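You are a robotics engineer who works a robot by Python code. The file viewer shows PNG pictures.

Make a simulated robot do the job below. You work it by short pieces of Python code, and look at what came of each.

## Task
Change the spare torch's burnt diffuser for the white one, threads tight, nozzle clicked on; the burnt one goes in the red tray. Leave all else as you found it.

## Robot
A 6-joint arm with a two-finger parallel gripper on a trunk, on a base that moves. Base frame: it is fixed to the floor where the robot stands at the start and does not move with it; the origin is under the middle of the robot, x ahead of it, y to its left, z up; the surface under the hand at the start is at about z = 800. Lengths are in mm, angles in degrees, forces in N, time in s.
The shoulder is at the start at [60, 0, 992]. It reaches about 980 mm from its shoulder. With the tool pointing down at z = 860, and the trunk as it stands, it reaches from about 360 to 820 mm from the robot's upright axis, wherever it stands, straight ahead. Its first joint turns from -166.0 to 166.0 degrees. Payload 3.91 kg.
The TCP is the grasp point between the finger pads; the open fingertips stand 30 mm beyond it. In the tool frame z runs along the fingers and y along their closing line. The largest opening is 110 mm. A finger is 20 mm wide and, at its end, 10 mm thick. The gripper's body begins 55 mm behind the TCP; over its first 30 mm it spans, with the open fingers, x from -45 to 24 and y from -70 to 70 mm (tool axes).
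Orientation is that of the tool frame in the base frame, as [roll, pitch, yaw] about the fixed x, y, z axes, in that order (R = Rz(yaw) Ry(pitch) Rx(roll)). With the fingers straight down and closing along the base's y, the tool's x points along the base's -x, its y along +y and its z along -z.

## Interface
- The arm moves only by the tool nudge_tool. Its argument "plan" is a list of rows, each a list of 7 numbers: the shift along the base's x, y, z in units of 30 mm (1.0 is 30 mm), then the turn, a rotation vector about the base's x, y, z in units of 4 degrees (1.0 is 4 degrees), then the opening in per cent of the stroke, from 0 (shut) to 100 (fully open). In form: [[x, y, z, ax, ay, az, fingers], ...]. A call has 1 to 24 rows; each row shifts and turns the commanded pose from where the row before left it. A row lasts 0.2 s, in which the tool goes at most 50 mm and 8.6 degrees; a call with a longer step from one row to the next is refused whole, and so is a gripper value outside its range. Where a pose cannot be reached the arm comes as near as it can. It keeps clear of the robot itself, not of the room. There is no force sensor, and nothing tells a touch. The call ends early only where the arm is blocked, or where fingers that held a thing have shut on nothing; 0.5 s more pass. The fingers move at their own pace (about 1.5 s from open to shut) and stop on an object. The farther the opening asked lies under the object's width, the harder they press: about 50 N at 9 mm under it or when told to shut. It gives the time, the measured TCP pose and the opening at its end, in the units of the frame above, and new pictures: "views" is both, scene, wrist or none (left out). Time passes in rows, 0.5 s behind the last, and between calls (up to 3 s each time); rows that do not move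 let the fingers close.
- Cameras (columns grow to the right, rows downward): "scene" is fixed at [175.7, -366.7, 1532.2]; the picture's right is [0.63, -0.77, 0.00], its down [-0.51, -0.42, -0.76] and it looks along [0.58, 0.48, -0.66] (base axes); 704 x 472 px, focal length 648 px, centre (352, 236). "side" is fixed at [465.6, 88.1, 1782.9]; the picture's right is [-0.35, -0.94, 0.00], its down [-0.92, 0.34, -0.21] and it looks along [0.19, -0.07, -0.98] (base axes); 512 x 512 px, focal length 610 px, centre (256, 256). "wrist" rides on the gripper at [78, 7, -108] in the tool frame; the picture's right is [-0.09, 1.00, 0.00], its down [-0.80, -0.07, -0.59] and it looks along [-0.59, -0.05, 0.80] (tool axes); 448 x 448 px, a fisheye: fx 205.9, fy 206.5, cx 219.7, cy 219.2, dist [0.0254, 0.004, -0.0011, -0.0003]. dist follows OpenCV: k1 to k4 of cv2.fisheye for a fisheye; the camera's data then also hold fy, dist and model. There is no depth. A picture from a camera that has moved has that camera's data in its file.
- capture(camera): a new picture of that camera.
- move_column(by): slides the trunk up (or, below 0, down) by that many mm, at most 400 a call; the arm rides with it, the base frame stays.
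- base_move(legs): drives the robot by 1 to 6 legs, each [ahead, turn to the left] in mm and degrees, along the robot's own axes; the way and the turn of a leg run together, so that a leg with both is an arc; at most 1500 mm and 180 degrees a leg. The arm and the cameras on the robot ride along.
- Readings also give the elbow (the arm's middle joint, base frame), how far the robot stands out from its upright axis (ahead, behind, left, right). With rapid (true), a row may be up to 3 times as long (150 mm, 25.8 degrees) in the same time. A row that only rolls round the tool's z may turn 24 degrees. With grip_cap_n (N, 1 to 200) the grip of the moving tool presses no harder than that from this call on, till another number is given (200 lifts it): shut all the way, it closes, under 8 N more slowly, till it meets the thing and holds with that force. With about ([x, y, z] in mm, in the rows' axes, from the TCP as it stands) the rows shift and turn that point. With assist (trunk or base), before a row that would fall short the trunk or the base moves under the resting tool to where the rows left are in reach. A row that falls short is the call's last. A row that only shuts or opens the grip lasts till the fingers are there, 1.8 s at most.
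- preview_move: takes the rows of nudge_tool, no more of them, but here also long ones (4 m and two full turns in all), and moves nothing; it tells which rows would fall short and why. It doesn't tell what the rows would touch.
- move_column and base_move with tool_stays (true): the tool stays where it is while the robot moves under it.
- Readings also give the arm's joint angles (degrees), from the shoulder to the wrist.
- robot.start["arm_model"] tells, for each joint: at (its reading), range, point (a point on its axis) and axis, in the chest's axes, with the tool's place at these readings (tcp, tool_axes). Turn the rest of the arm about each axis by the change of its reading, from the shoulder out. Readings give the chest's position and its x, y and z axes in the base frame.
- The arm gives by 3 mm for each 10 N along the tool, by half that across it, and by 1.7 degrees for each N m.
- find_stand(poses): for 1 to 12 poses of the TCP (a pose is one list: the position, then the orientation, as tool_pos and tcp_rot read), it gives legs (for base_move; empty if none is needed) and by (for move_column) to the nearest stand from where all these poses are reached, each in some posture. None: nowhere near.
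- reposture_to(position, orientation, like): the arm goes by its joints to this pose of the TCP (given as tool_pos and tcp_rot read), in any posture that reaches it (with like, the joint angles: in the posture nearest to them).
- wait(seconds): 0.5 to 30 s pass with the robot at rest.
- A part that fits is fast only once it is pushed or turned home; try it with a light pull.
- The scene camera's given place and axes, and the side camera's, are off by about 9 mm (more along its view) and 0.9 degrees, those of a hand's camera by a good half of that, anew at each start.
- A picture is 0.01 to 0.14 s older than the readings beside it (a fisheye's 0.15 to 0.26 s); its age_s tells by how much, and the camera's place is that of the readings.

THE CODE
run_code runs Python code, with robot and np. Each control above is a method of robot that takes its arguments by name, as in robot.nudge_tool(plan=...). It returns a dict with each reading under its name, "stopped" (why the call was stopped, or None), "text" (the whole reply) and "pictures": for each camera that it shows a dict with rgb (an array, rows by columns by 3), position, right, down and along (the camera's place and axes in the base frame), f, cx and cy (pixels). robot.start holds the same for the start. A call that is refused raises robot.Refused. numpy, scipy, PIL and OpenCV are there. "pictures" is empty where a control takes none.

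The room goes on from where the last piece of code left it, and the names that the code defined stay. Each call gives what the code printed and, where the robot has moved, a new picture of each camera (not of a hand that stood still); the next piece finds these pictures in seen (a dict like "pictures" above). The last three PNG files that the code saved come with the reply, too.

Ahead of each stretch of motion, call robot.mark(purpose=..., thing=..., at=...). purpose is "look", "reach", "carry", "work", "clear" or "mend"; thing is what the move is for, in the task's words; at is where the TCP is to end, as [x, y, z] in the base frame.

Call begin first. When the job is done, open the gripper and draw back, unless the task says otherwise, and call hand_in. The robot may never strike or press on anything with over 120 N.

Request:
begin()

```text
The code runs in /workdir/runs/start0.
clock: 0.0
tool_pos: [430.6, 14.4, 1172.6]
tcp_rot: [-180.0, 0.0, 179.9]
finger_gap: 110.2
joint angles: [-2.2, -5.7, 0.0, 104.0, 0.0, 81.7, 2.2]
elbow: [59.4, -0.4, 1392.7]
trunk travel left (down, up): [-417.0, 193.0]
robot x, y, heading: [1.8, 3.1, 0.1]
stands out: [474.0, 260.0, 263.0, 263.0]
chest position: [0.7, -0.5, 992.3]
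chest axes: [[1.0, 0.0, 0.0], [0.0, 1.0, 0.0], [0.0, 0.0, 1.0]]
at 0 s; pictures: scene, wrist, side
```

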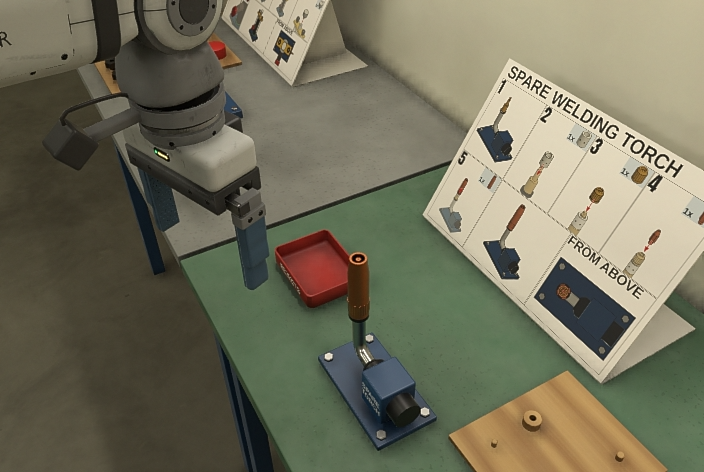

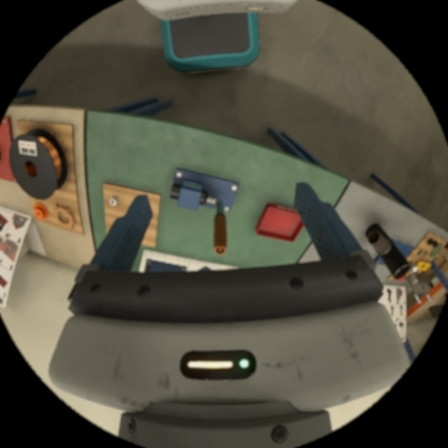

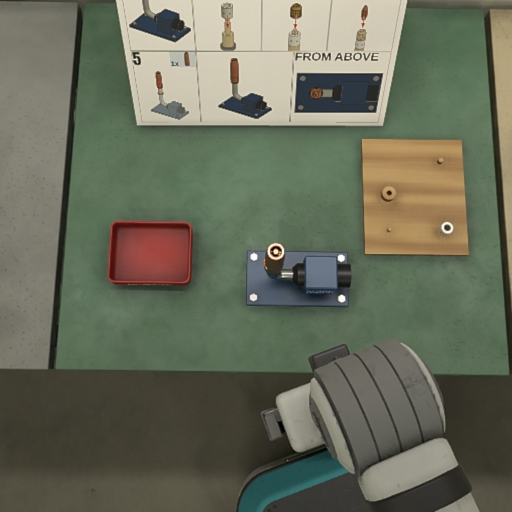

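```python
from PIL import Image
import cv2, json
st=robot.start
print(st.keys())
print(st['text'])
print(st['arm_model'])
for k,p in st['pictures'].items():
    print(k,{a:(b if a!='rgb' else b.shape) for a,b in p.items()})
def crop(p,box,s,name):
    im=Image.fromarray(p['rgb'] if isinstance(p,dict) else p).crop(box)
    im=im.resize((int(im.width*s),int(im.height*s)),Image.BICUBIC); im.save(name)
P=st['pictures']
crop(P['scene'],(410,40,704,390),4,'a.png')
crop(P['side'],(110,0,420,135),5,'b.png')
crop(P['scene'],(270,220,460,460),5,'c.png')
```

```text
dict_keys(['stopped', 'text', 'clock', 'tool_pos', 'tcp_rot', 'finger_gap', 'joint angles', 'elbow', 'trunk travel left (down, up)', 'robot x, y, heading', 'stands out', 'chest position', 'chest axes', 'pictures', 'arm_model'])
clock: 0.0
tool_pos: [430.6, 14.4, 1172.6]
tcp_rot: [-180.0, 0.0, 179.9]
finger_gap: 110.2
joint angles: [-2.2, -5.7, 0.0, 104.0, 0.0, 81.7, 2.2]
elbow: [59.4, -0.4, 1392.7]
trunk travel left (down, up): [-417.0, 193.0]
robot x, y, heading: [1.8, 3.1, 0.1]
stands out: [474.0, 260.0, 263.0, 263.0]
chest position: [0.7, -0.5, 992.3]
chest axes: [[1.0, 0.0, 0.0], [0.0, 1.0, 0.0], [0.0, 0.0, 1.0]]
{'at': [-2.23, -5.7, 0.0, 104.03, 0.0, 81.68, 2.23], 'range': [[-164.0, 164.0], [-84.0, 118.0], [0.0, 0.0], [2.0, 147.0], [-164.0, 164.0], [-115.0, 115.0], [-172.0, 172.0]], 'point': [[60.0, 0.0, -159.8], [60.0, 0.0, 0.2], [48.0, -0.5, 119.6], [57.8, -0.1, 401.9], [180.3, 4.7, 422.2], [429.1, 14.3, 385.7], [429.1, 14.3, 315.7]], 'axis': [[0.0, 0.0, -1.0], [-0.0389, 0.9992, 0.0], [0.0, 0.0, 0.0], [-0.0389, 0.9992, 0.0], [0.9887, 0.0385, -0.1448], [-0.0389, 0.9992, 0.0], [-0.0001, 0.0, -1.0]], 'slides': [False, False, False, False, False, False, False], 'tcp': [429.1, 14.3, 180.7], 'tool_axes': [[-1.0, 0.0,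 0.0001], [0.0, 1.0, 0.0], [-0.0001, 0.0, -1.0]]}
scene {'position': array([ 175.7, -366.7, 1532.2]), 'right': array([ 0.6335, -0.7737,  0.    ]), 'down': array([-0.5073, -0.4154, -0.7551]), 'along': array([ 0.5842,  0.4783, -0.6556]), 'f': 648.4, 'cx': 352.0, 'cy': 236.0, 'age_s': 0.035, 'rgb': (472, 704, 3)}
wrist {'position': array([ 351.9,   21.2, 1280.8]), 'right': array([ 8.720e-02,  9.962e-01, -5.000e-04]), 'down': array([ 0.8018, -0.0699,  0.5935]), 'along': array([ 0.5912, -0.0521, -0.8048]), 'f': 205.9, 'cx': 219.7, 'cy': 219.2, 'fy': 206.5, 'dist': array([ 0.0254,  0.004 , -0.0011, -0.0003]), 'model': 'fisheye', 'age_s': 0.177, 'rgb': (448, 448, 3)}
side {'position': array([ 465.6,   88.1, 1782.9]), 'right': array([-0.3475, -0.9377,  0.    ]), 'down': array([-0.9173,  0.3399, -0.2076]), 'along': array([ 0.1946, -0.0721, -0.9782]), 'f': 610.0, 'cx': 256.0, 'cy': 256.0, 'age_s': 0.053, 'rgb': (512, 512, 3)}
at 0 s; pictures: a.png, b.png, c.png
```

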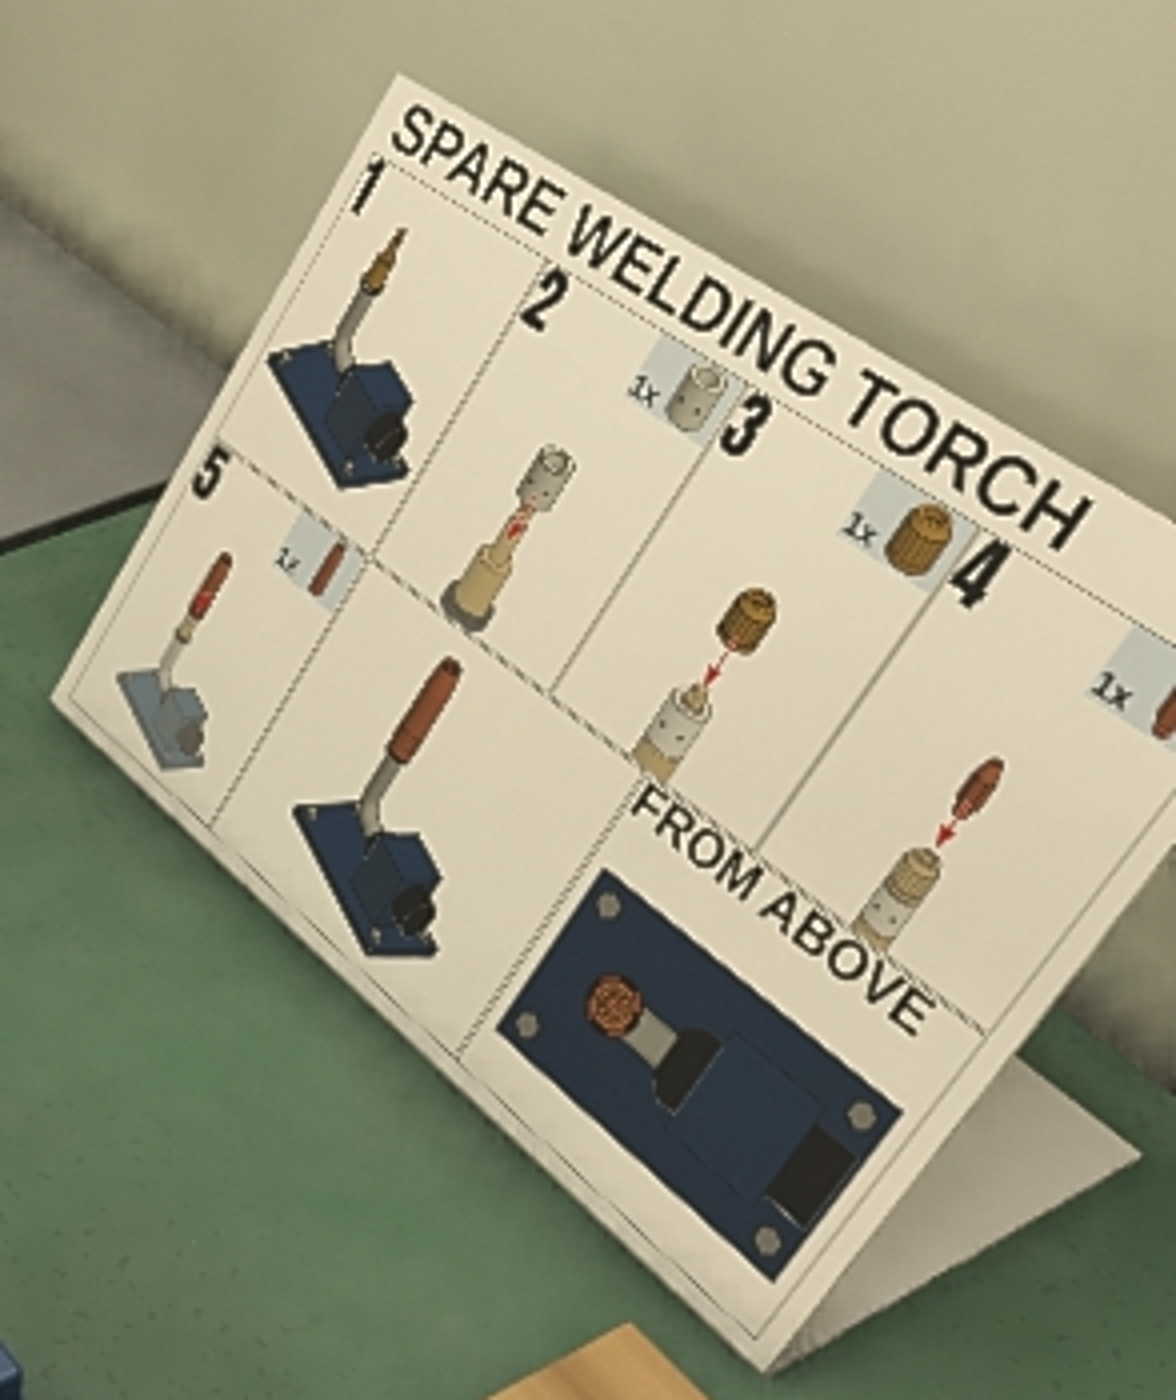

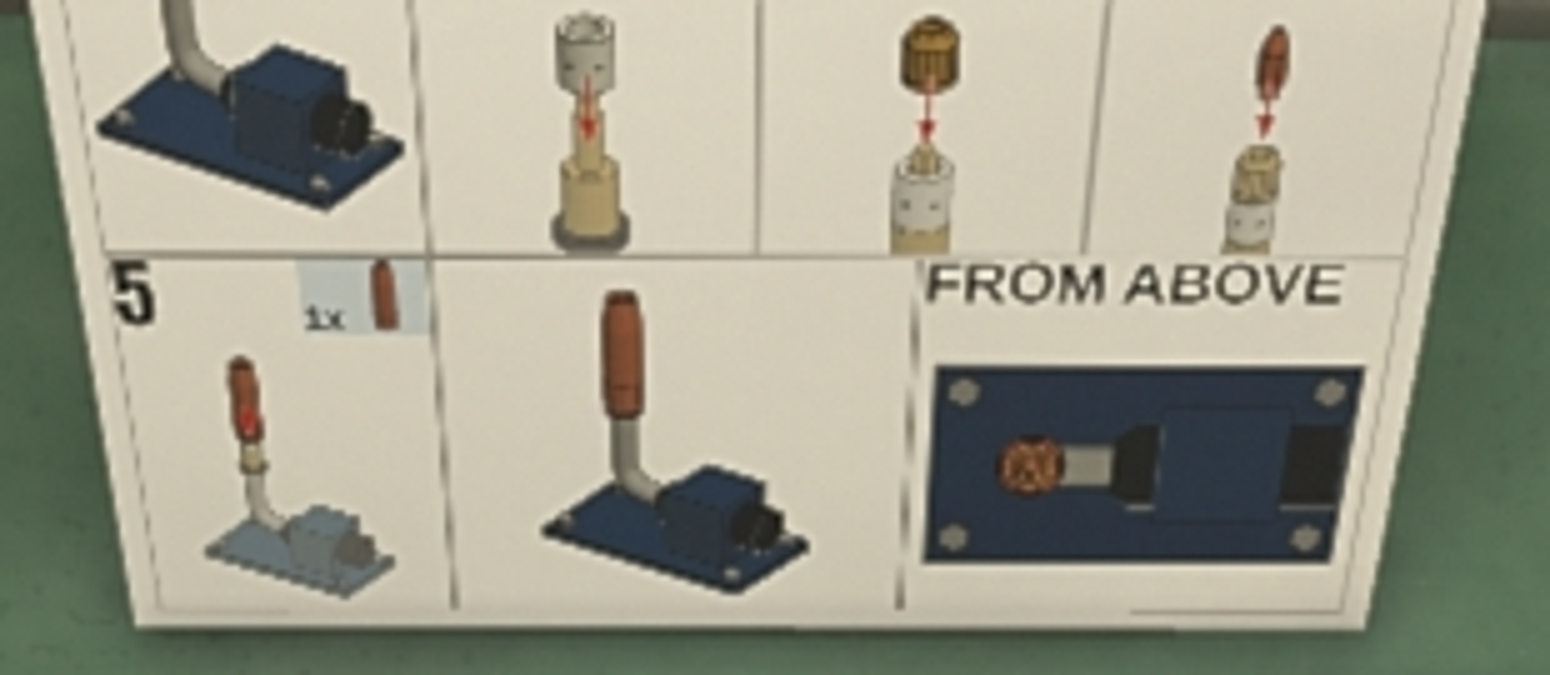

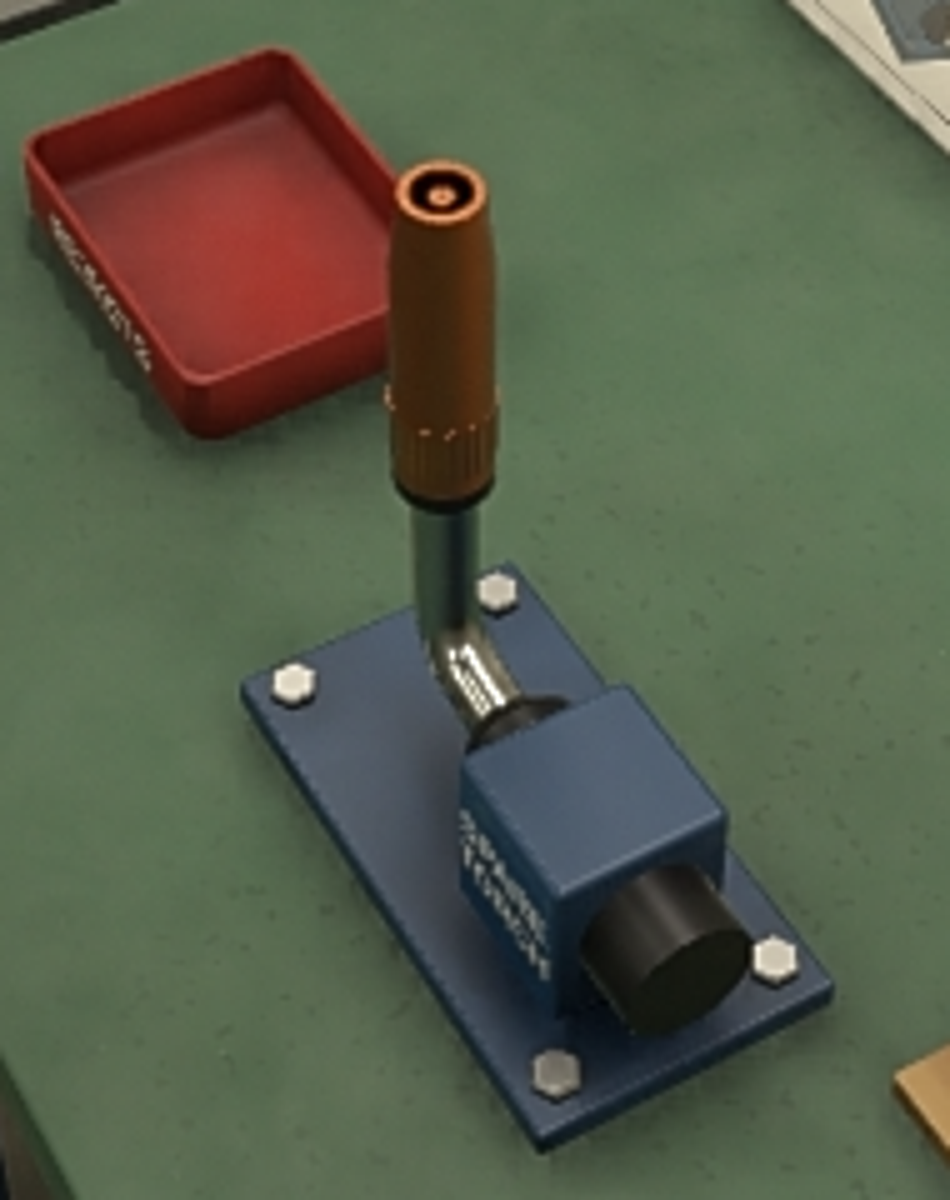

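```python
def avg(cam,n=6):
    ims=[];
    for i in range(n):
        r=robot.capture(camera=cam); p=r['pictures'][cam]; ims.append(p['rgb'].astype(float))
    p=dict(p); p['rgb']=np.clip(np.mean(ims,0)+.5,0,255).astype(np.uint8); p['std']=np.std(ims,0).mean()
    return p,r
S,r=avg('scene',3); D,r=avg('side',3); W,r=avg('wrist',3)
print(S['std'],D['std'],W['std'],r['text'])
crop(S,(440,360,680,472),6,'a.png')
crop(D,(350,130,480,265),9,'b.png')
crop(W,(90,140,320,290),6,'c.png')
```

```text
0.5378269858243365 0.5374908722546993 2.342134232219503 taken
at 0 s; pictures: a.png, b.png, c.png
```

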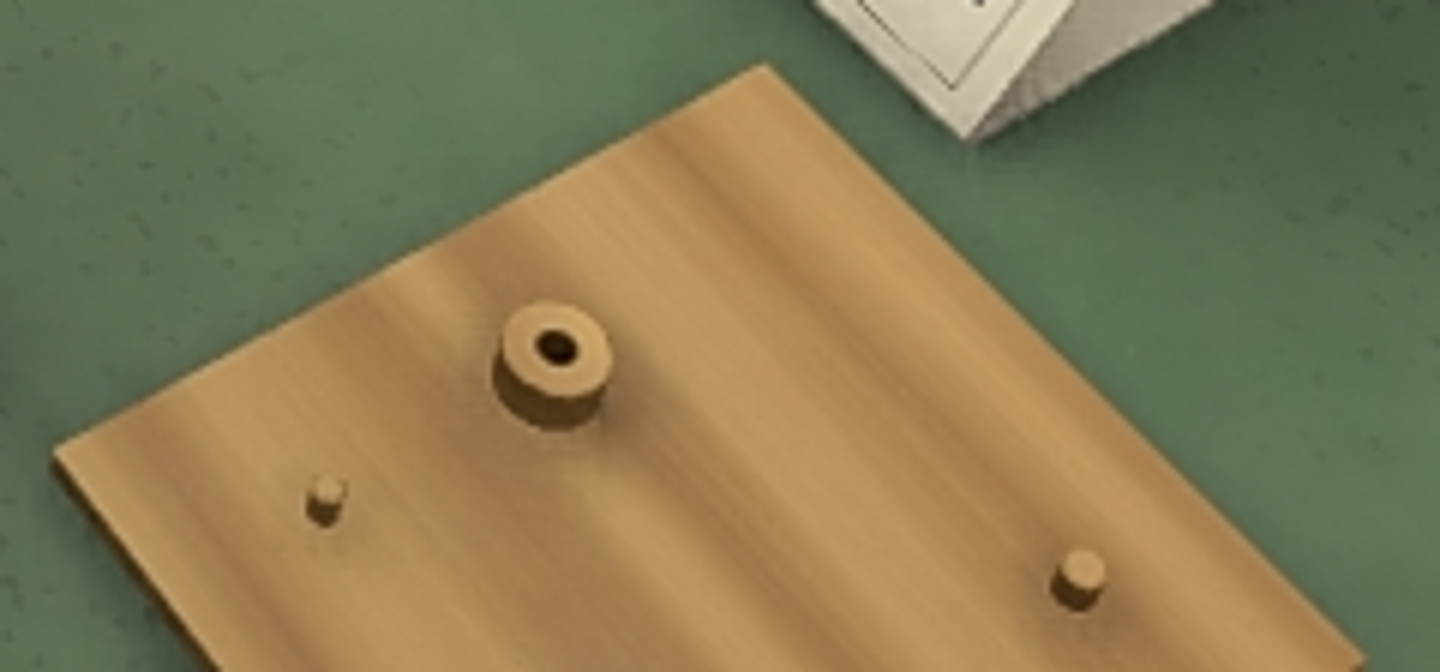

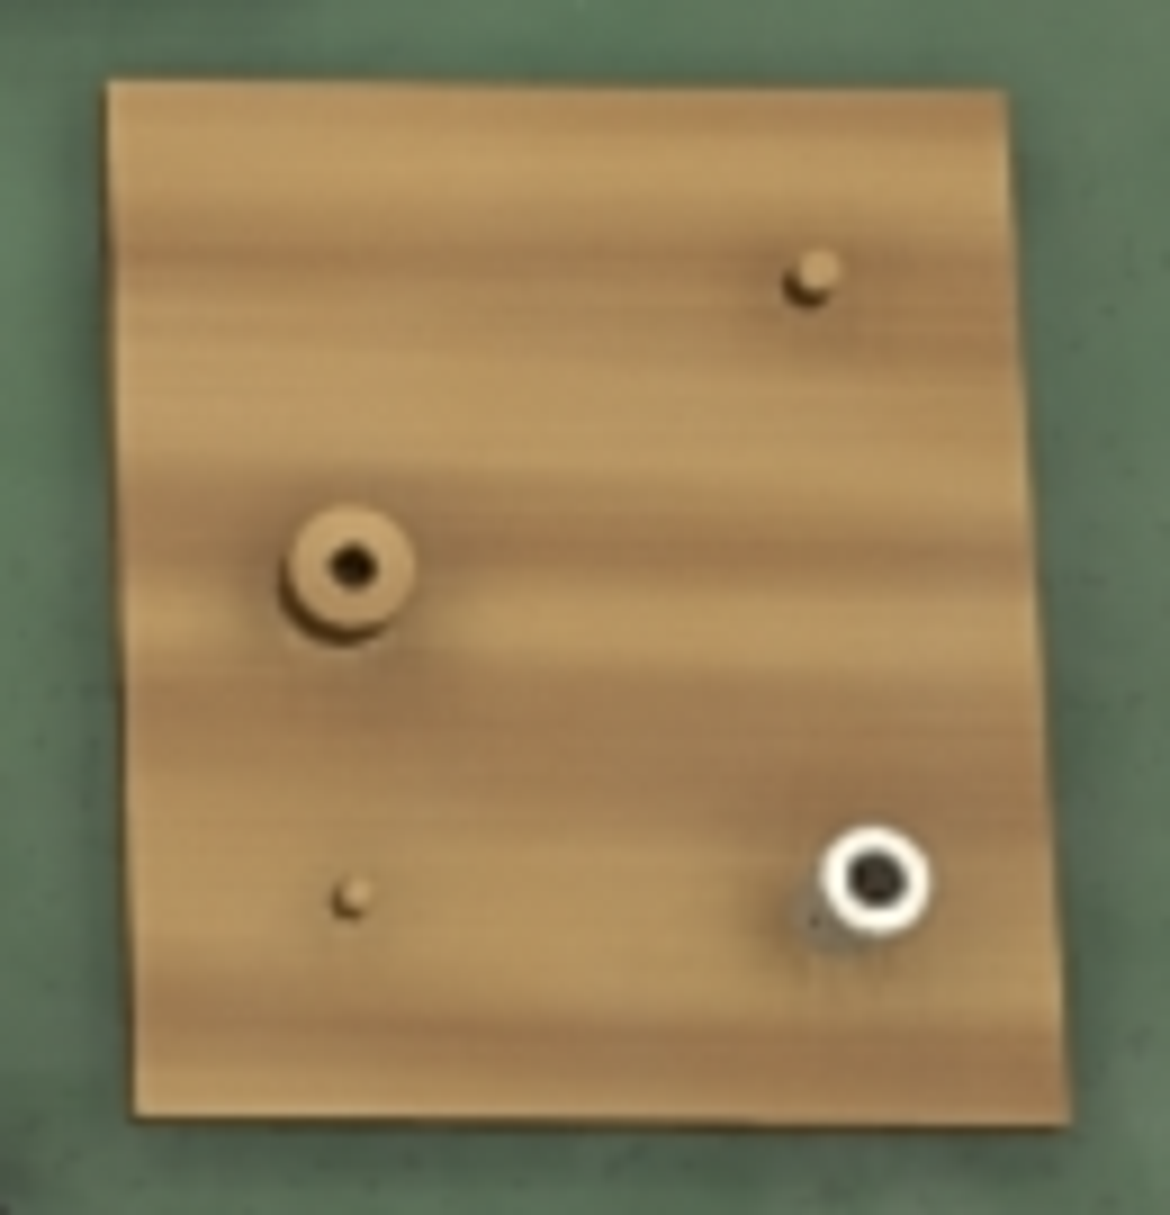

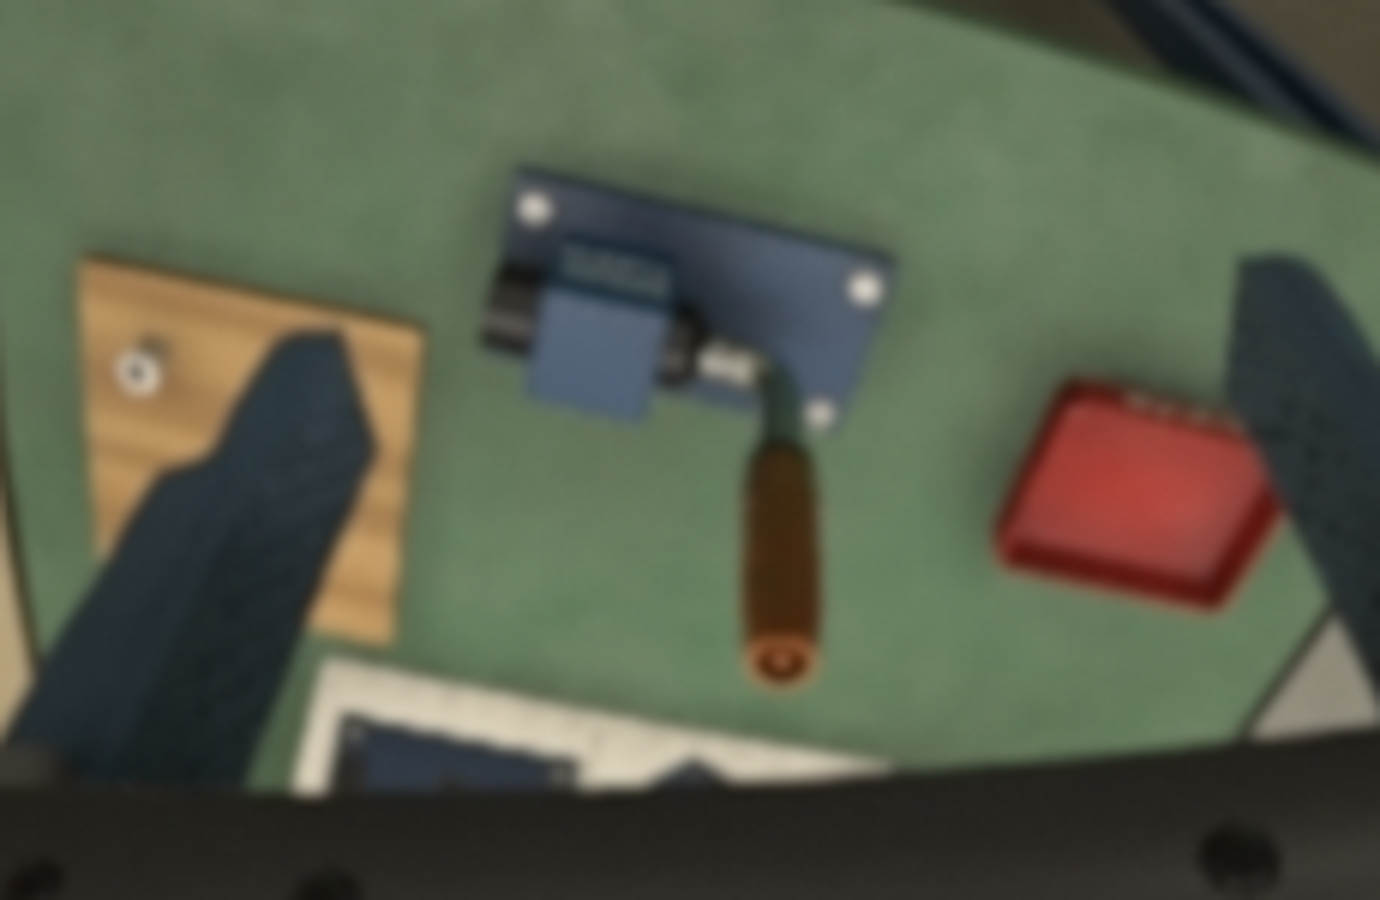

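```python
from scipy.spatial.transform import Rotation as Rot
from scipy.optimize import least_squares
def camR(p): 
    M=np.array([p['right'],p['down'],p['along']]); U,_,V=np.linalg.svd(M); return U@V
def ray(p,uv):
    if p.get('model')=='fisheye':
        x=(uv[0]-p['cx'])/p['f']; y=(uv[1]-p['cy'])/p['fy']; td=np.hypot(x,y); t=td; k=p['dist']
        for i in range(20): t=td/(1+k[0]*t**2+k[1]*t**4+k[2]*t**6+k[3]*t**8)
        d=np.array([np.sin(t)*x/td,np.sin(t)*y/td,np.cos(t)])
    else:
        d=np.array([(uv[0]-p['cx'])/p['f'],(uv[1]-p['cy'])/p['f'],1]); d/=np.linalg.norm(d)
    return np.array(p['position'],float),camR(p).T@d
def proj(p,X):
    c=(np.asarray(X,float)-p['position'])@camR(p).T
    if p.get('model')=='fisheye':
        r=np.hypot(c[...,0],c[...,1])+1e-12; t=np.arctan2(r,c[...,2]); k=p['dist']; td=t*(1+k[0]*t**2+k[1]*t**4+k[2]*t**6+k[3]*t**8)
        return np.stack([p['cx']+p['f']*td*c[...,0]/r,p['cy']+p['fy']*td*c[...,1]/r],-1)
    return np.stack([p['cx']+p['f']*c[...,0]/c[...,2],p['cy']+p['f']*c[...,1]/c[...,2]],-1)
def tri(obs):
    A=np.zeros((3,3));b=np.zeros(3)
    for p,uv in obs:
        o,d=ray(p,uv); M=np.eye(3)-np.outer(d,d); A+=M; b+=M@o
    X=np.linalg.solve(A,b); return X,[np.round(proj(p,X)-uv,1) for p,uv in obs]
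def onz(p,uv,z):
    o,d=ray(p,uv); return o+d*(z-o[2])/d[2]
np.set_printoptions(precision=2,suppress=True,linewidth=150)
crop(D,(235,230,365,320),10,'a.png')
crop(S,(330,240,390,360),10,'b.png')
crop(D,(95,210,205,300),10,'c.png')
S0,D0,W0=S,D,W
print(tri([(S,(358.2,258.4)),(D,(276,251.5)),(W,(220.3,250))]))
print(tri([(S,(328.6,356.6)),(D,(254,297.5)),(W,(234.2,188))]))
print(tri([(S,(381.2,434.6)),(D,(342,299)),(W,(179,174.5))]))
print(tri([(S,(532.8,417.8)),(D,(389.2,192.8))]))
```

```text
(array([624.28,  -2.16, 998.7 ]), [array([-4.5, -2.7]), array([ 2.4, -5.7]), array([-0.3, -3.1])])
(array([605.95,  37.05, 793.39]), [array([-4.4, -0.6]), array([ 1.5, -5.3]), array([-0.1, -1.5])])
(array([552.5 , -99.19, 795.77]), [array([-4.5, -0.6]), array([ 3.1, -5.3]), array([ 1. , -1.6])])
(array([ 691.09, -238.66,  799.61]), [array([-5.8,  1.7]), array([ 1.9, -4.2])])
at 0 s; pictures: a.png, b.png, c.png
```

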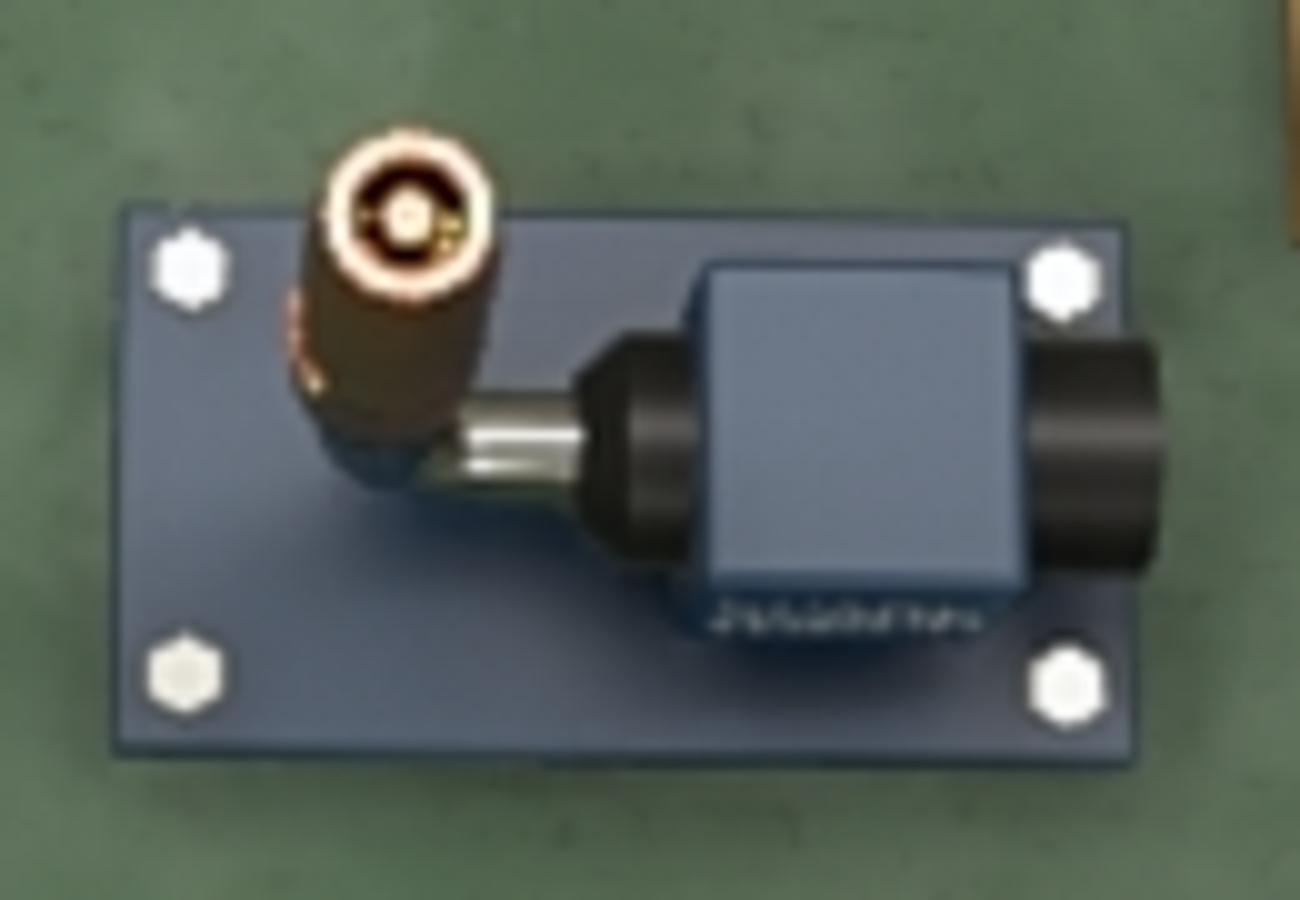

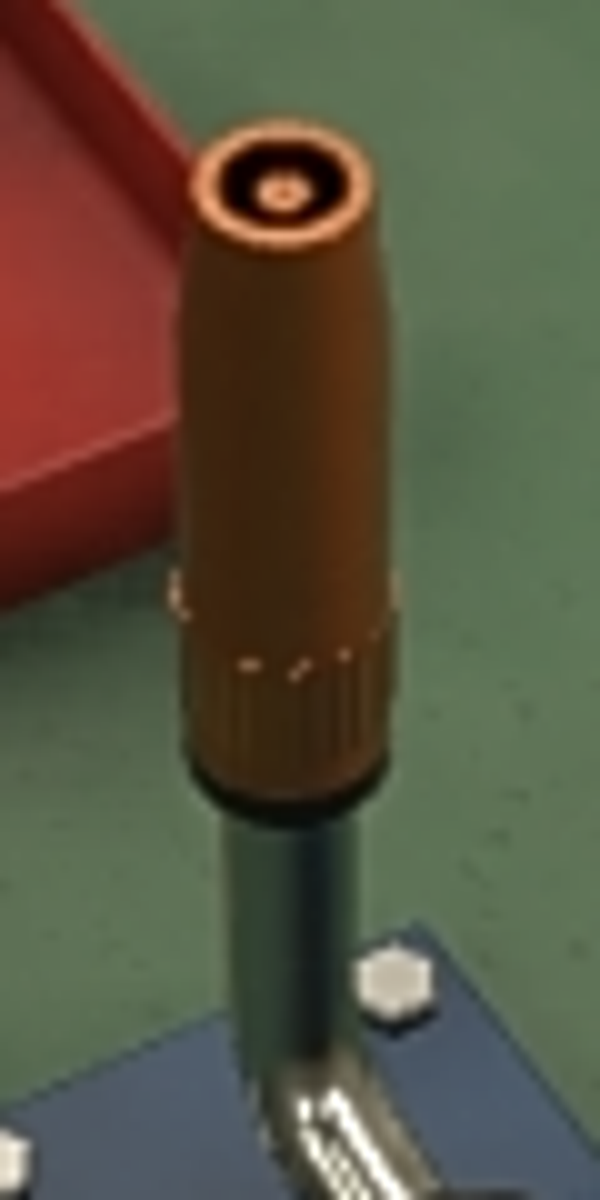

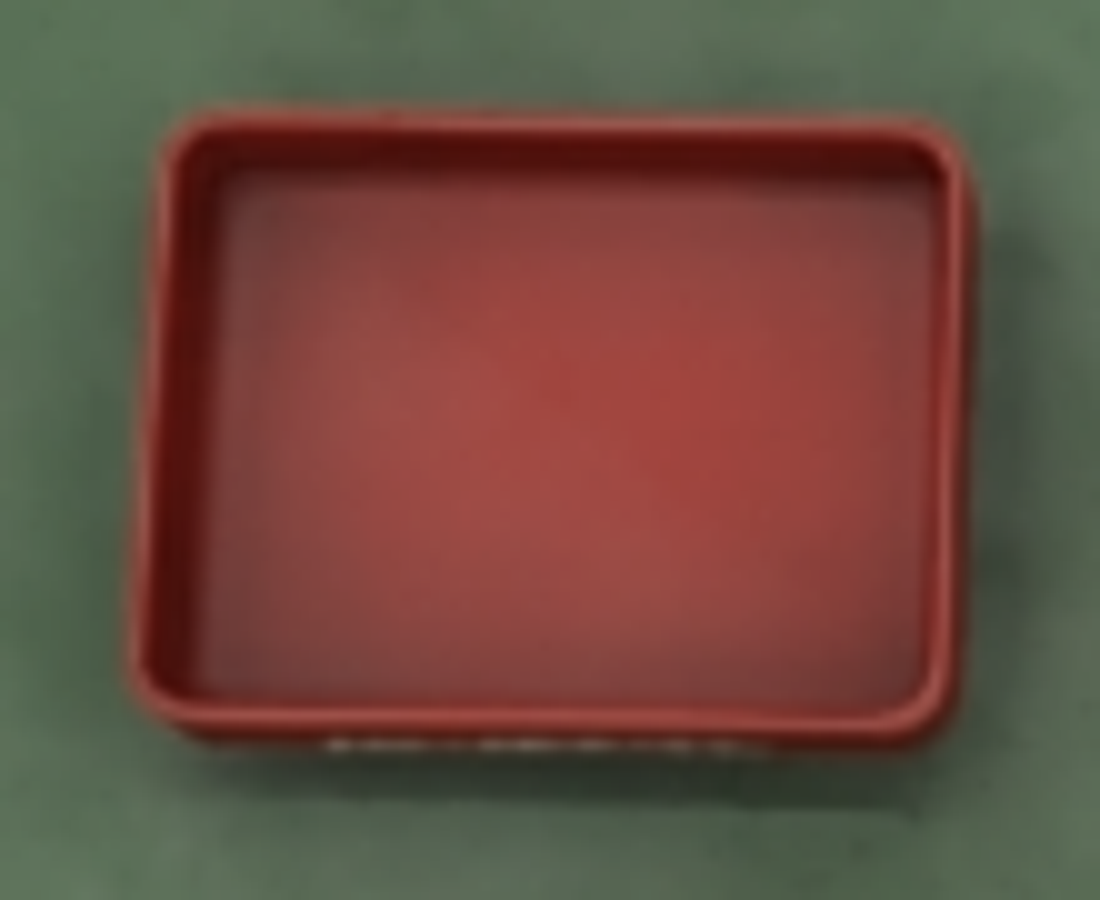

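```python
from PIL import ImageDraw
def toolR(r): return Rot.from_euler('xyz',r['tcp_rot'],degrees=True).as_matrix()
def gcrop(p,box,s,name,pts=None,grid=10,gain=1.0,gam=1.0,lines=None):
    a=p['rgb'].astype(float); a=np.clip(255*(a*gain/255)**gam,0,255).astype(np.uint8)
    im=Image.fromarray(a).crop(box); im=im.resize((int(im.width*s),int(im.height*s)),Image.BICUBIC)
    d=ImageDraw.Draw(im)
    if grid:
        for u in range(-(-box[0]//grid)*grid,box[2],grid):
            d.line([((u-box[0])*s,0),((u-box[0])*s,8)],fill='yellow'); d.text(((u-box[0])*s+2,8),str(u),fill='yellow')
        for v in range(-(-box[1]//grid)*grid,box[3],grid):
            d.line([(0,(v-box[1])*s),(8,(v-box[1])*s)],fill='yellow'); d.text((10,(v-box[1])*s-5),str(v),fill='yellow')
    if pts is not None:
        for q in np.reshape(pts,(-1,2)):
            x,y=(q[0]-box[0])*s,(q[1]-box[1])*s; d.ellipse([x-1.5,y-1.5,x+1.5,y+1.5],fill='cyan')
    if lines is not None:
        for L in lines: d.line([((q[0]-box[0])*s,(q[1]-box[1])*s) for q in L],fill='cyan')
    if name: im.save(name)
    return im
def fingerpts(r):
    g=r['finger_gap']/2; T=np.array([[x,s*y,30] for s in(-1,1) for y in (g,g+10) for x in(-10,10)])
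    return np.array(r['tool_pos'])+T@toolR(r).T
gcrop(S0,(130,170,290,305),7,'a.png',proj(S0,fingerpts(st)),gam=.7)
gcrop(W0,(60,160,400,300),4,'b.png',proj(W0,fingerpts(st)),gam=.7,grid=20)
```

```text
at 0 s; pictures: a.png, b.png
```

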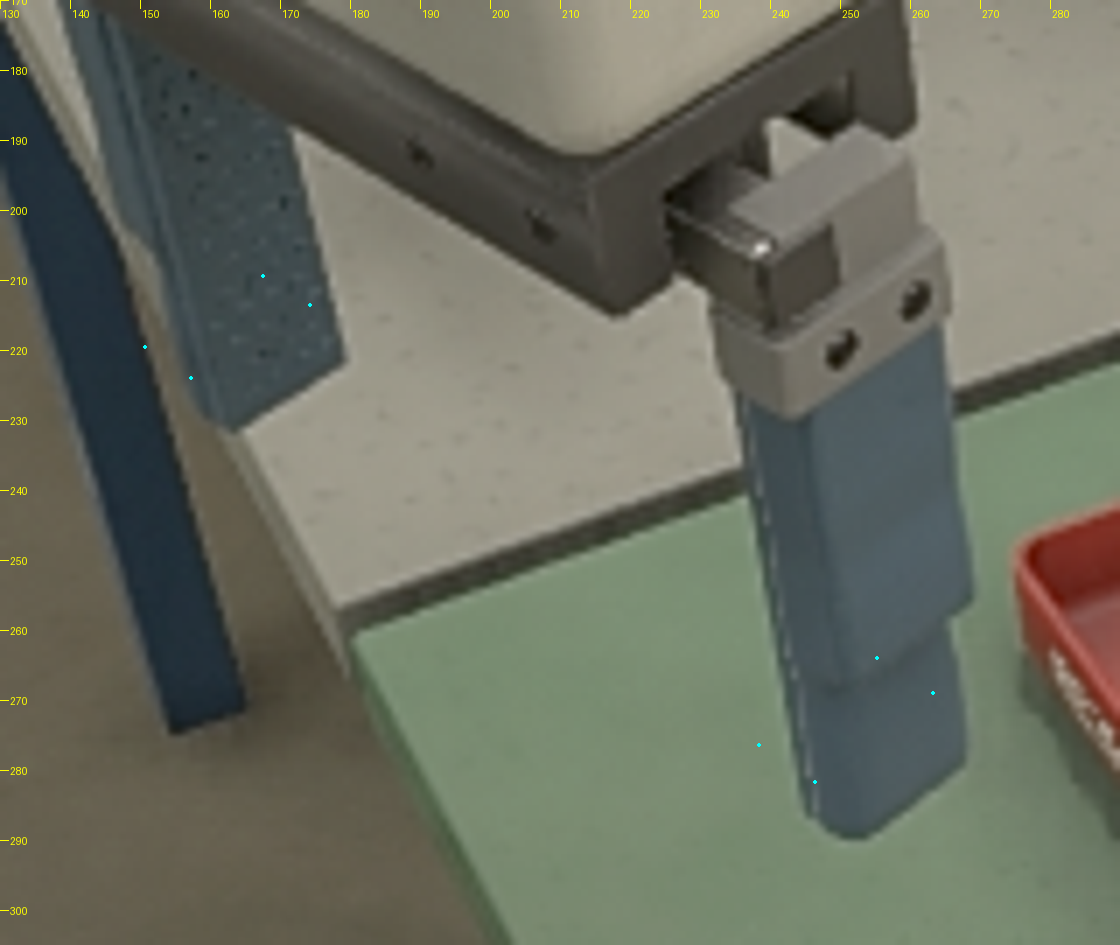

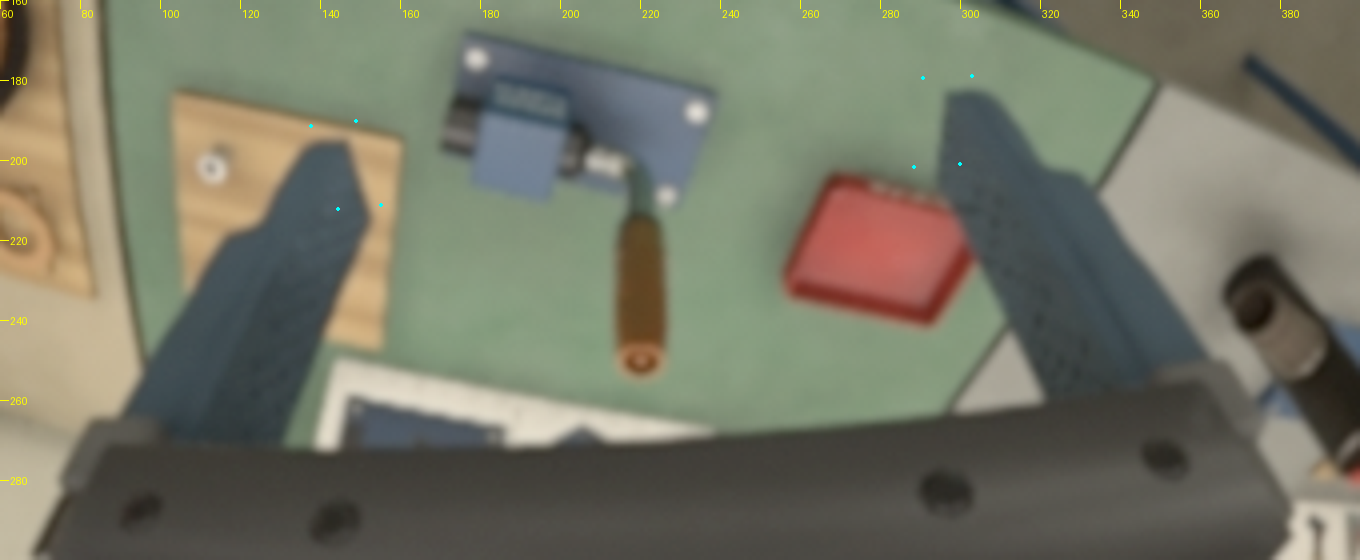

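```python
from scipy.ndimage import map_coordinates, gaussian_filter
def blob(p,uv,r,kind='bright',ch=None):
    a=p['rgb'].astype(float); g=a.mean(2) if ch is None else a@np.array(ch,float)
    if kind=='dark': g=-g
    uv=np.array(uv,float)
    for it in range(5):
        t=np.arange(-r,r+.01,.2); U,V=np.meshgrid(uv[0]+t,uv[1]+t); R=np.hypot(U-uv[0],V-uv[1])
        v=map_coordinates(g,[V-.5,U-.5],order=1)
        hi=np.percentile(v[R<r],97); lo=np.percentile(v[(R>r*.85)&(R<r)],80)
        w=np.clip(((v-lo)/(hi-lo)-.25)/.5,0,1)*(R<r)
        uv=np.array([(w*U).sum(),(w*V).sum()])/w.sum()
    return uv
def edgepts(p,A,B,w=2.5,n=None):
    a=p['rgb'].astype(float); A=np.array(A,float);B=np.array(B,float); L=np.linalg.norm(B-A); d=(B-A)/L; nn=np.array([-d[1],d[0]])
    out=[]; t=np.arange(-w,w+.01,.1)
    for s in np.linspace(0,L,n or int(L)+2):
        Q=A+s*d+t[:,None]*nn
        v=np.stack([map_coordinates(a[...,c],[Q[:,1]-.5,Q[:,0]-.5],order=1) for c in range(3)],1)
        g=np.diff(v[:,0]); g=g*np.sign(g.sum()); g=np.clip(g-.15*g.max(),0,None)
        out.append(A+s*d+nn*((t[1:]-.05)*g).sum()/g.sum())
    return np.array(out)
def corner(p,C,A,B,L=14,skip=3,w=2.5):
    C=np.array(C,float)
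    for it in range(2):
        M=[];b=[]
        for E in (A,B):
            d=np.array(E,float)-C; d/=np.linalg.norm(d); q=edgepts(p,C+skip*d,C+L*d,w); m=q.mean(0); n=np.linalg.svd(q-m)[2][1]; M.append(n); b.append(n@m)
        C=np.linalg.solve(M,b)
    return C
VIEWS={}  # name -> (reading, pics)
OBS=[]    # (view, cam, point, uv, sigma)
VIEWS['v0']=(st,{'scene':S0,'side':D0,'wrist':W0})
def add(v,cam,pt,uv,sig=.25):
    global OBS
    OBS=[o for o in OBS if o[:3]!=(v,cam,pt)]; OBS.append((v,cam,pt,np.array(uv,float),sig))
for n,s,d,w in [('b1',(328.6,356.6),(253.5,297.5),(234.2,188)),('b2',(369.4,338.2),(254,257),(226.6,209)),('b3',(424.8,411.8),(341.3,258),None),('b4',(381.2,434.6),(341.7,298.6),(179,174.5))]:
    add('v0','scene',n,blob(S0,s,6,ch=(1,0,0))); add('v0','side',n,blob(D0,d,5.5,ch=(1,0,0)))
    if w: add('v0','wrist',n,blob(W0,w,4.5,ch=(1,0,0)))
add('v0','scene','noz',blob(S0,(358.2,258.4),11,ch=(.5,1,-1))*0+(358.25,258.35)); add('v0','side','noz',blob(D0,(276,251.5),10.5,ch=(1,0,0))); add('v0','wrist','noz',(220.2,250.0),.4)
add('v0','scene','sock',blob(S0,(532.8,417.8),5.5,'dark')); add('v0','side','sock',blob(D0,(389.2,192.8),4.5,'dark'))
add('v0','side','wd',blob(D0,(447.3,227.8),8.5,ch=(0,0,1))); add('v0','wrist','wd',blob(W0,(113,202),6,ch=(0,0,1)),.35)
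add('v0','scene','pegA',(620.2,455.0),.35); add('v0','side','pegA',(440.9,160.0),.35)
add('v0','scene','pegB',(494.8,441.7),.35); add('v0','side','pegB',(389.6,229.0),.35)
bd=[(365,254),(362,139),(462,140.3),(469,255)]
for i in range(4): add('v0','side','c%d'%i,corner(D0,bd[i],bd[i-1],bd[(i+1)%4],30))
add('v0','scene','c0',corner(S0,(449,435.3),(477,470),(567.5,370.5),30)); add('v0','scene','c1',corner(S0,(567.5,370.5),(449,435.3),(667,469.5),30))
add('v0','wrist','c0',corner(W0,(161,194),(103,182.5),(155.5,247.5),12,3,3),.5); add('v0','wrist','c3',corner(W0,(103,182.5),(161,194),(106,230),18,3,3),.4); add('v0','wrist','c1',corner(W0,(155.5,247.5),(161,194),(142,244.6),11,3,3),.5)
add('v0','scene','F++',(163.3,232.2),.5); add('v0','scene','F-+',(179.4,221.5),.5); add('v0','scene','F+-',(244.3,285.3),.7)
add('v0','wrist','F+-',(146.6,195.2),.5); add('v0','wrist','F--',(152.6,215.5),.8); add('v0','wrist','F++',(296.5,182.8),.5); add('v0','wrist','F-+',(294.3,205),.8)
# card bottom corners
add('v0','scene','k0',corner(S0,(422.7,214.5),(509,58),(601,383),30),.5); add('v0','side','k0',corner(D0,(137,125.3),(116,0),(383,125.3),30),.5)
add('v0','scene','k1',(601.3,383.0),.6); add('v0','side','k1',corner(D0,(383,125.3),(407,0),(137,125.3),30),.5)
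for o in OBS: print(o)
R0=toolR(st); Wpos0=R0.T@(W0['position']-np.array(st['tool_pos'])); WR0=camR(W0)@R0
print(Wpos0,WR0)
CAL={'scene':np.zeros(7),'side':np.zeros(7),'wrist':np.zeros(7),'fz':np.array([0.,0.])}
PTS={}; DP={}
def toolpose(r,d=None):
    p=np.array(r['tool_pos'],float); R=toolR(r)
    if d is not None: p=p+d[:3]; R=Rot.from_rotvec(d[3:],degrees=True).as_matrix()@R
    return p,R
def cam(name,r=None,d=None,pic=None,cal=None):
    c=(cal or CAL)[name]; base={'scene':S0,'side':D0,'wrist':W0}[name]; q=dict(base)
    if pic is not None: q['rgb']=pic['rgb']
    dR=Rot.from_rotvec(c[3:6],degrees=True).as_matrix()
    if name=='wrist':
        p,R=toolpose(r,d) if r is not None else (np.zeros(3),np.eye(3))
        q['position']=p+R@(Wpos0+WR0.T@c[:3]); M=dR@WR0@R.T; q['fy']=base['fy']*(1+c[6]/100)
    else:
        q['position']=base['position']+camR(base).T@c[:3]; M=dR@camR(base)
    q['f']=base['f']*(1+c[6]/100); q['right'],q['down'],q['along']=M
    return q
EXTRA=[]
def BA(verbose=True):
    names=sorted({o[2] for o in OBS if o[2][0]!='F'}); vs=sorted({o[0] for o in OBS})
    for n in names:
        if n not in PTS:
            ob=[(cam(o[1],VIEWS[o[0]][0]),o[3]) for o in OBS if o[2]==n]; PTS[n]=tri(ob)[0]
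    for v in vs: DP.setdefault(v,np.zeros(6))
    x0=np.concatenate([CAL['scene'],CAL['side'],CAL['wrist'],CAL['fz']]+[PTS[n] for n in names]+[DP[v] for v in vs])
    def un(x):
        c={'scene':x[:7],'side':x[7:14],'wrist':x[14:21],'fz':x[21:23]}; k=23
        P={n:x[k+3*i:k+3*i+3] for i,n in enumerate(names)}; k+=3*len(names)
        return c,P,{v:x[k+6*i:k+6*i+6] for i,v in enumerate(vs)}
    def res(x,show=False):
        c,P,d=un(x); out=[]; cc={}
        for v,cn,n,uv,sg in OBS:
            r=VIEWS[v][0]; key=(v if cn=='wrist' else '',cn)
            if key not in cc: cc[key]=cam(cn,r,d[v],cal=c)
            if n[0]=='F':
                p,R=toolpose(r,d[v]); X=p+R@np.array([(10+c['fz'][1])*(1 if n[1]=='+' else -1),r['finger_gap']/2*(1 if n[2]=='+' else -1),30+c['fz'][0]])
            elif n[0]=='T':
                p,R=toolpose(r,d[v]); X=p+R@P[n]
            else: X=P[n]
            e=proj(cc[key],X)-uv; out.append(e/sg)
            if show and np.abs(e/sg).max()>1.5: print('res',v,cn,n,e)
        out+= [c['scene']/[6,6,12,.6,.6,.6,.3],c['side']/[6,6,12,.6,.6,.6,.3],c['wrist']/[3,3,6,.4,.4,.4,.3],c['fz']/[1.5,.5]]
        for v in vs: out.append(d[v]/[.4,.4,.4,.1,.1,.1])
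        for grp in (['b1','b2','b3','b4'],['c0','c1','c2','c3'],['k0','k1']):
            z=np.array([P[n][2] for n in grp]); out.append((z-z.mean())/.15)
        for f in EXTRA: out.append(np.ravel(f(c,P,d)))
        return np.concatenate(out)
    s=least_squares(res,x0,loss='soft_l1',f_scale=2); c,P,d=un(s.x); CAL.update(c); PTS.update(P); DP.update(d)
    sd=np.sqrt(np.diag(np.linalg.pinv(s.jac.T@s.jac))); cs,Ps,ds=un(sd)
    if verbose:
        res(s.x,True); print('cost',s.cost,len(s.fun)-len(x0))
        for k in c: print(k,c[k],'+-',cs[k])
        for n in names: print(n,P[n],'+-',Ps[n])
        for v in vs: print(v,d[v])
BA()
```

```text
('v0', 'scene', 'b1', array([328.67, 356.33]), 0.25)
('v0', 'side', 'b1', array([253.49, 297.43]), 0.25)
('v0', 'wrist', 'b1', array([234.2, 188.1]), 0.25)
('v0', 'scene', 'b2', array([369.42, 338.03]), 0.25)
('v0', 'side', 'b2', array([254.  , 256.88]), 0.25)
('v0', 'wrist', 'b2', array([226.76, 209.16]), 0.25)
('v0', 'scene', 'b3', array([424.99, 411.56]), 0.25)
('v0', 'side', 'b3', array([341.3 , 258.16]), 0.25)
('v0', 'scene', 'b4', array([380.91, 434.84]), 0.25)
('v0', 'side', 'b4', array([341.8 , 298.69]), 0.25)
('v0', 'wrist', 'b4', array([179.07, 174.61]), 0.25)
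('v0', 'scene', 'noz', array([358.25, 258.35]), 0.25)
('v0', 'side', 'noz', array([275.92, 251.53]), 0.25)
('v0', 'wrist', 'noz', array([220.2, 250. ]), 0.4)
('v0', 'scene', 'sock', array([532.83, 418.03]), 0.25)
('v0', 'side', 'sock', array([389.29, 193.02]), 0.25)
('v0', 'side', 'wd', array([447.32, 227.79]), 0.25)
('v0', 'wrist', 'wd', array([113.06, 202.26]), 0.35)
('v0', 'scene', 'pegA', array([620.2, 455. ]), 0.35)
('v0', 'side', 'pegA', array([440.9, 160. ]), 0.35)
('v0', 'scene', 'pegB', array([494.8, 441.7]), 0.35)
('v0', 'side', 'pegB', array([389.6, 229. ]), 0.35)
('v0', 'side', 'c0', array([365.27, 253.98]), 0.25)
('v0', 'side', 'c1', array([361.86, 138.77]), 0.25)
('v0', 'side', 'c2', array([461.73, 139.99]), 0.25)
('v0', 'side', 'c3', array([468.97, 255.08]), 0.25)
('v0', 'scene', 'c0', array([448.57, 435.12]), 0.25)
('v0', 'scene', 'c1', array([567.4 , 370.29]), 0.25)
('v0', 'wrist', 'c0', array([160.48, 195.58]), 0.5)
('v0', 'wrist', 'c3', array([102.92, 183.29]), 0.4)
('v0', 'wrist', 'c1', array([155.16, 247.71]), 0.5)
('v0', 'scene', 'F++', array([163.3, 232.2]), 0.5)
('v0', 'scene', 'F-+', array([179.4, 221.5]), 0.5)
('v0', 'scene', 'F+-', array([244.3, 285.3]), 0.7)
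('v0', 'wrist', 'F+-', array([146.6, 195.2]), 0.5)
('v0', 'wrist', 'F--', array([152.6, 215.5]), 0.8)
('v0', 'wrist', 'F++', array([296.5, 182.8]), 0.5)
('v0', 'wrist', 'F-+', array([294.3, 205. ]), 0.8)
('v0', 'scene', 'k0', array([422.31, 215.06]), 0.5)
('v0', 'side', 'k0', array([137.03, 125.37]), 0.5)
('v0', 'scene', 'k1', array([601.3, 383. ]), 0.6)
('v0', 'side', 'k1', array([383.03, 125.81]), 0.5)
[  78.71    6.66 -108.2 ] [[-0.09  1.    0.  ]
 [-0.8  -0.07 -0.59]
 [-0.59 -0.05  0.8 ]]
Traceback (most recent call last):
  File "code5", line 111, in <module>
    BA()
    ~~^^
  File "code5", line 79, in BA
    ob=[(cam(o[1],VIEWS[o[0]][0]),o[3]) for o in OBS if o[2]==n]; PTS[n]=tri(ob)[0]
                                                                         ~~~^^^^
  File "code3", line 24, in tri
    X=np.linalg.solve(A,b); return X,[np.round(proj(p,X)-uv,1) for p,uv in obs]
numpy.linalg.LinAlgError: Singular matrix
at 0 s; pictures: none, as the robot has not moved
```

```python
PTS['c2']=onz(D0,(461.7,140),790)
BA()
```

```text
res v0 wrist noz [0.17 0.63]
cost 11.114083258289078 49
scene [ 0.29 -8.07  5.85  0.07  0.63 -0.23  0.04] +- [2.51 2.36 4.96 0.2  0.26 0.19 0.29]
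side [ 3.7  -2.74  3.96 -0.14 -0.17  0.19  0.04] +- [3.75 3.02 5.95 0.26 0.28 0.22 0.29]
wrist [-1.37 -4.06  8.46  0.17 -0.03 -0.37 -0.19] +- [0.84 1.06 1.44 0.22 0.28 0.17 0.27]
fz [-0.63 -0.42] +- [1.47 0.21]
b1 [599.19  35.59 813.12] +- [3.19 1.85 5.31]
b2 [661.01  12.04 813.11] +- [3.82 1.86 5.31]
b3 [ 610.37 -119.82  813.12] +- [3.29 1.95 5.3 ]
b4 [548.12 -96.26 813.07] +- [2.68 1.75 5.3 ]
c0 [ 604.21 -160.5   807.34] +- [3.24 2.19 5.49]
c1 [ 791.8  -231.36  807.33] +- [5.28 3.12 5.5 ]
c2 [ 731.35 -390.2   807.33] +- [4.71 4.44 5.5 ]
c3 [ 544.13 -318.88  807.33] +- [2.94 3.45 5.5 ]
k0 [947.8  119.9  804.01] +- [7.51 3.06 6.19]
k1 [ 802.97 -275.67  804.03] +- [5.68 3.61 6.19]
noz [ 618.78   -2.65 1008.37] +- [2.64 1.34 3.01]
pegA [ 708.18 -338.41  815.62] +- [4.48 3.87 5.63]
pegB [ 628.05 -211.82  815.22] +- [3.52 2.59 5.42]
sock [ 683.58 -233.16  821.56] +- [4.04 2.85 5.33]
wd [ 595.69 -295.92  828.32] +- [3.32 3.5  6.02]
v0 [-0.03  0.   -0.02  0.   -0.02 -0.01]
at 0 s; pictures: none, as the robot has not moved
```

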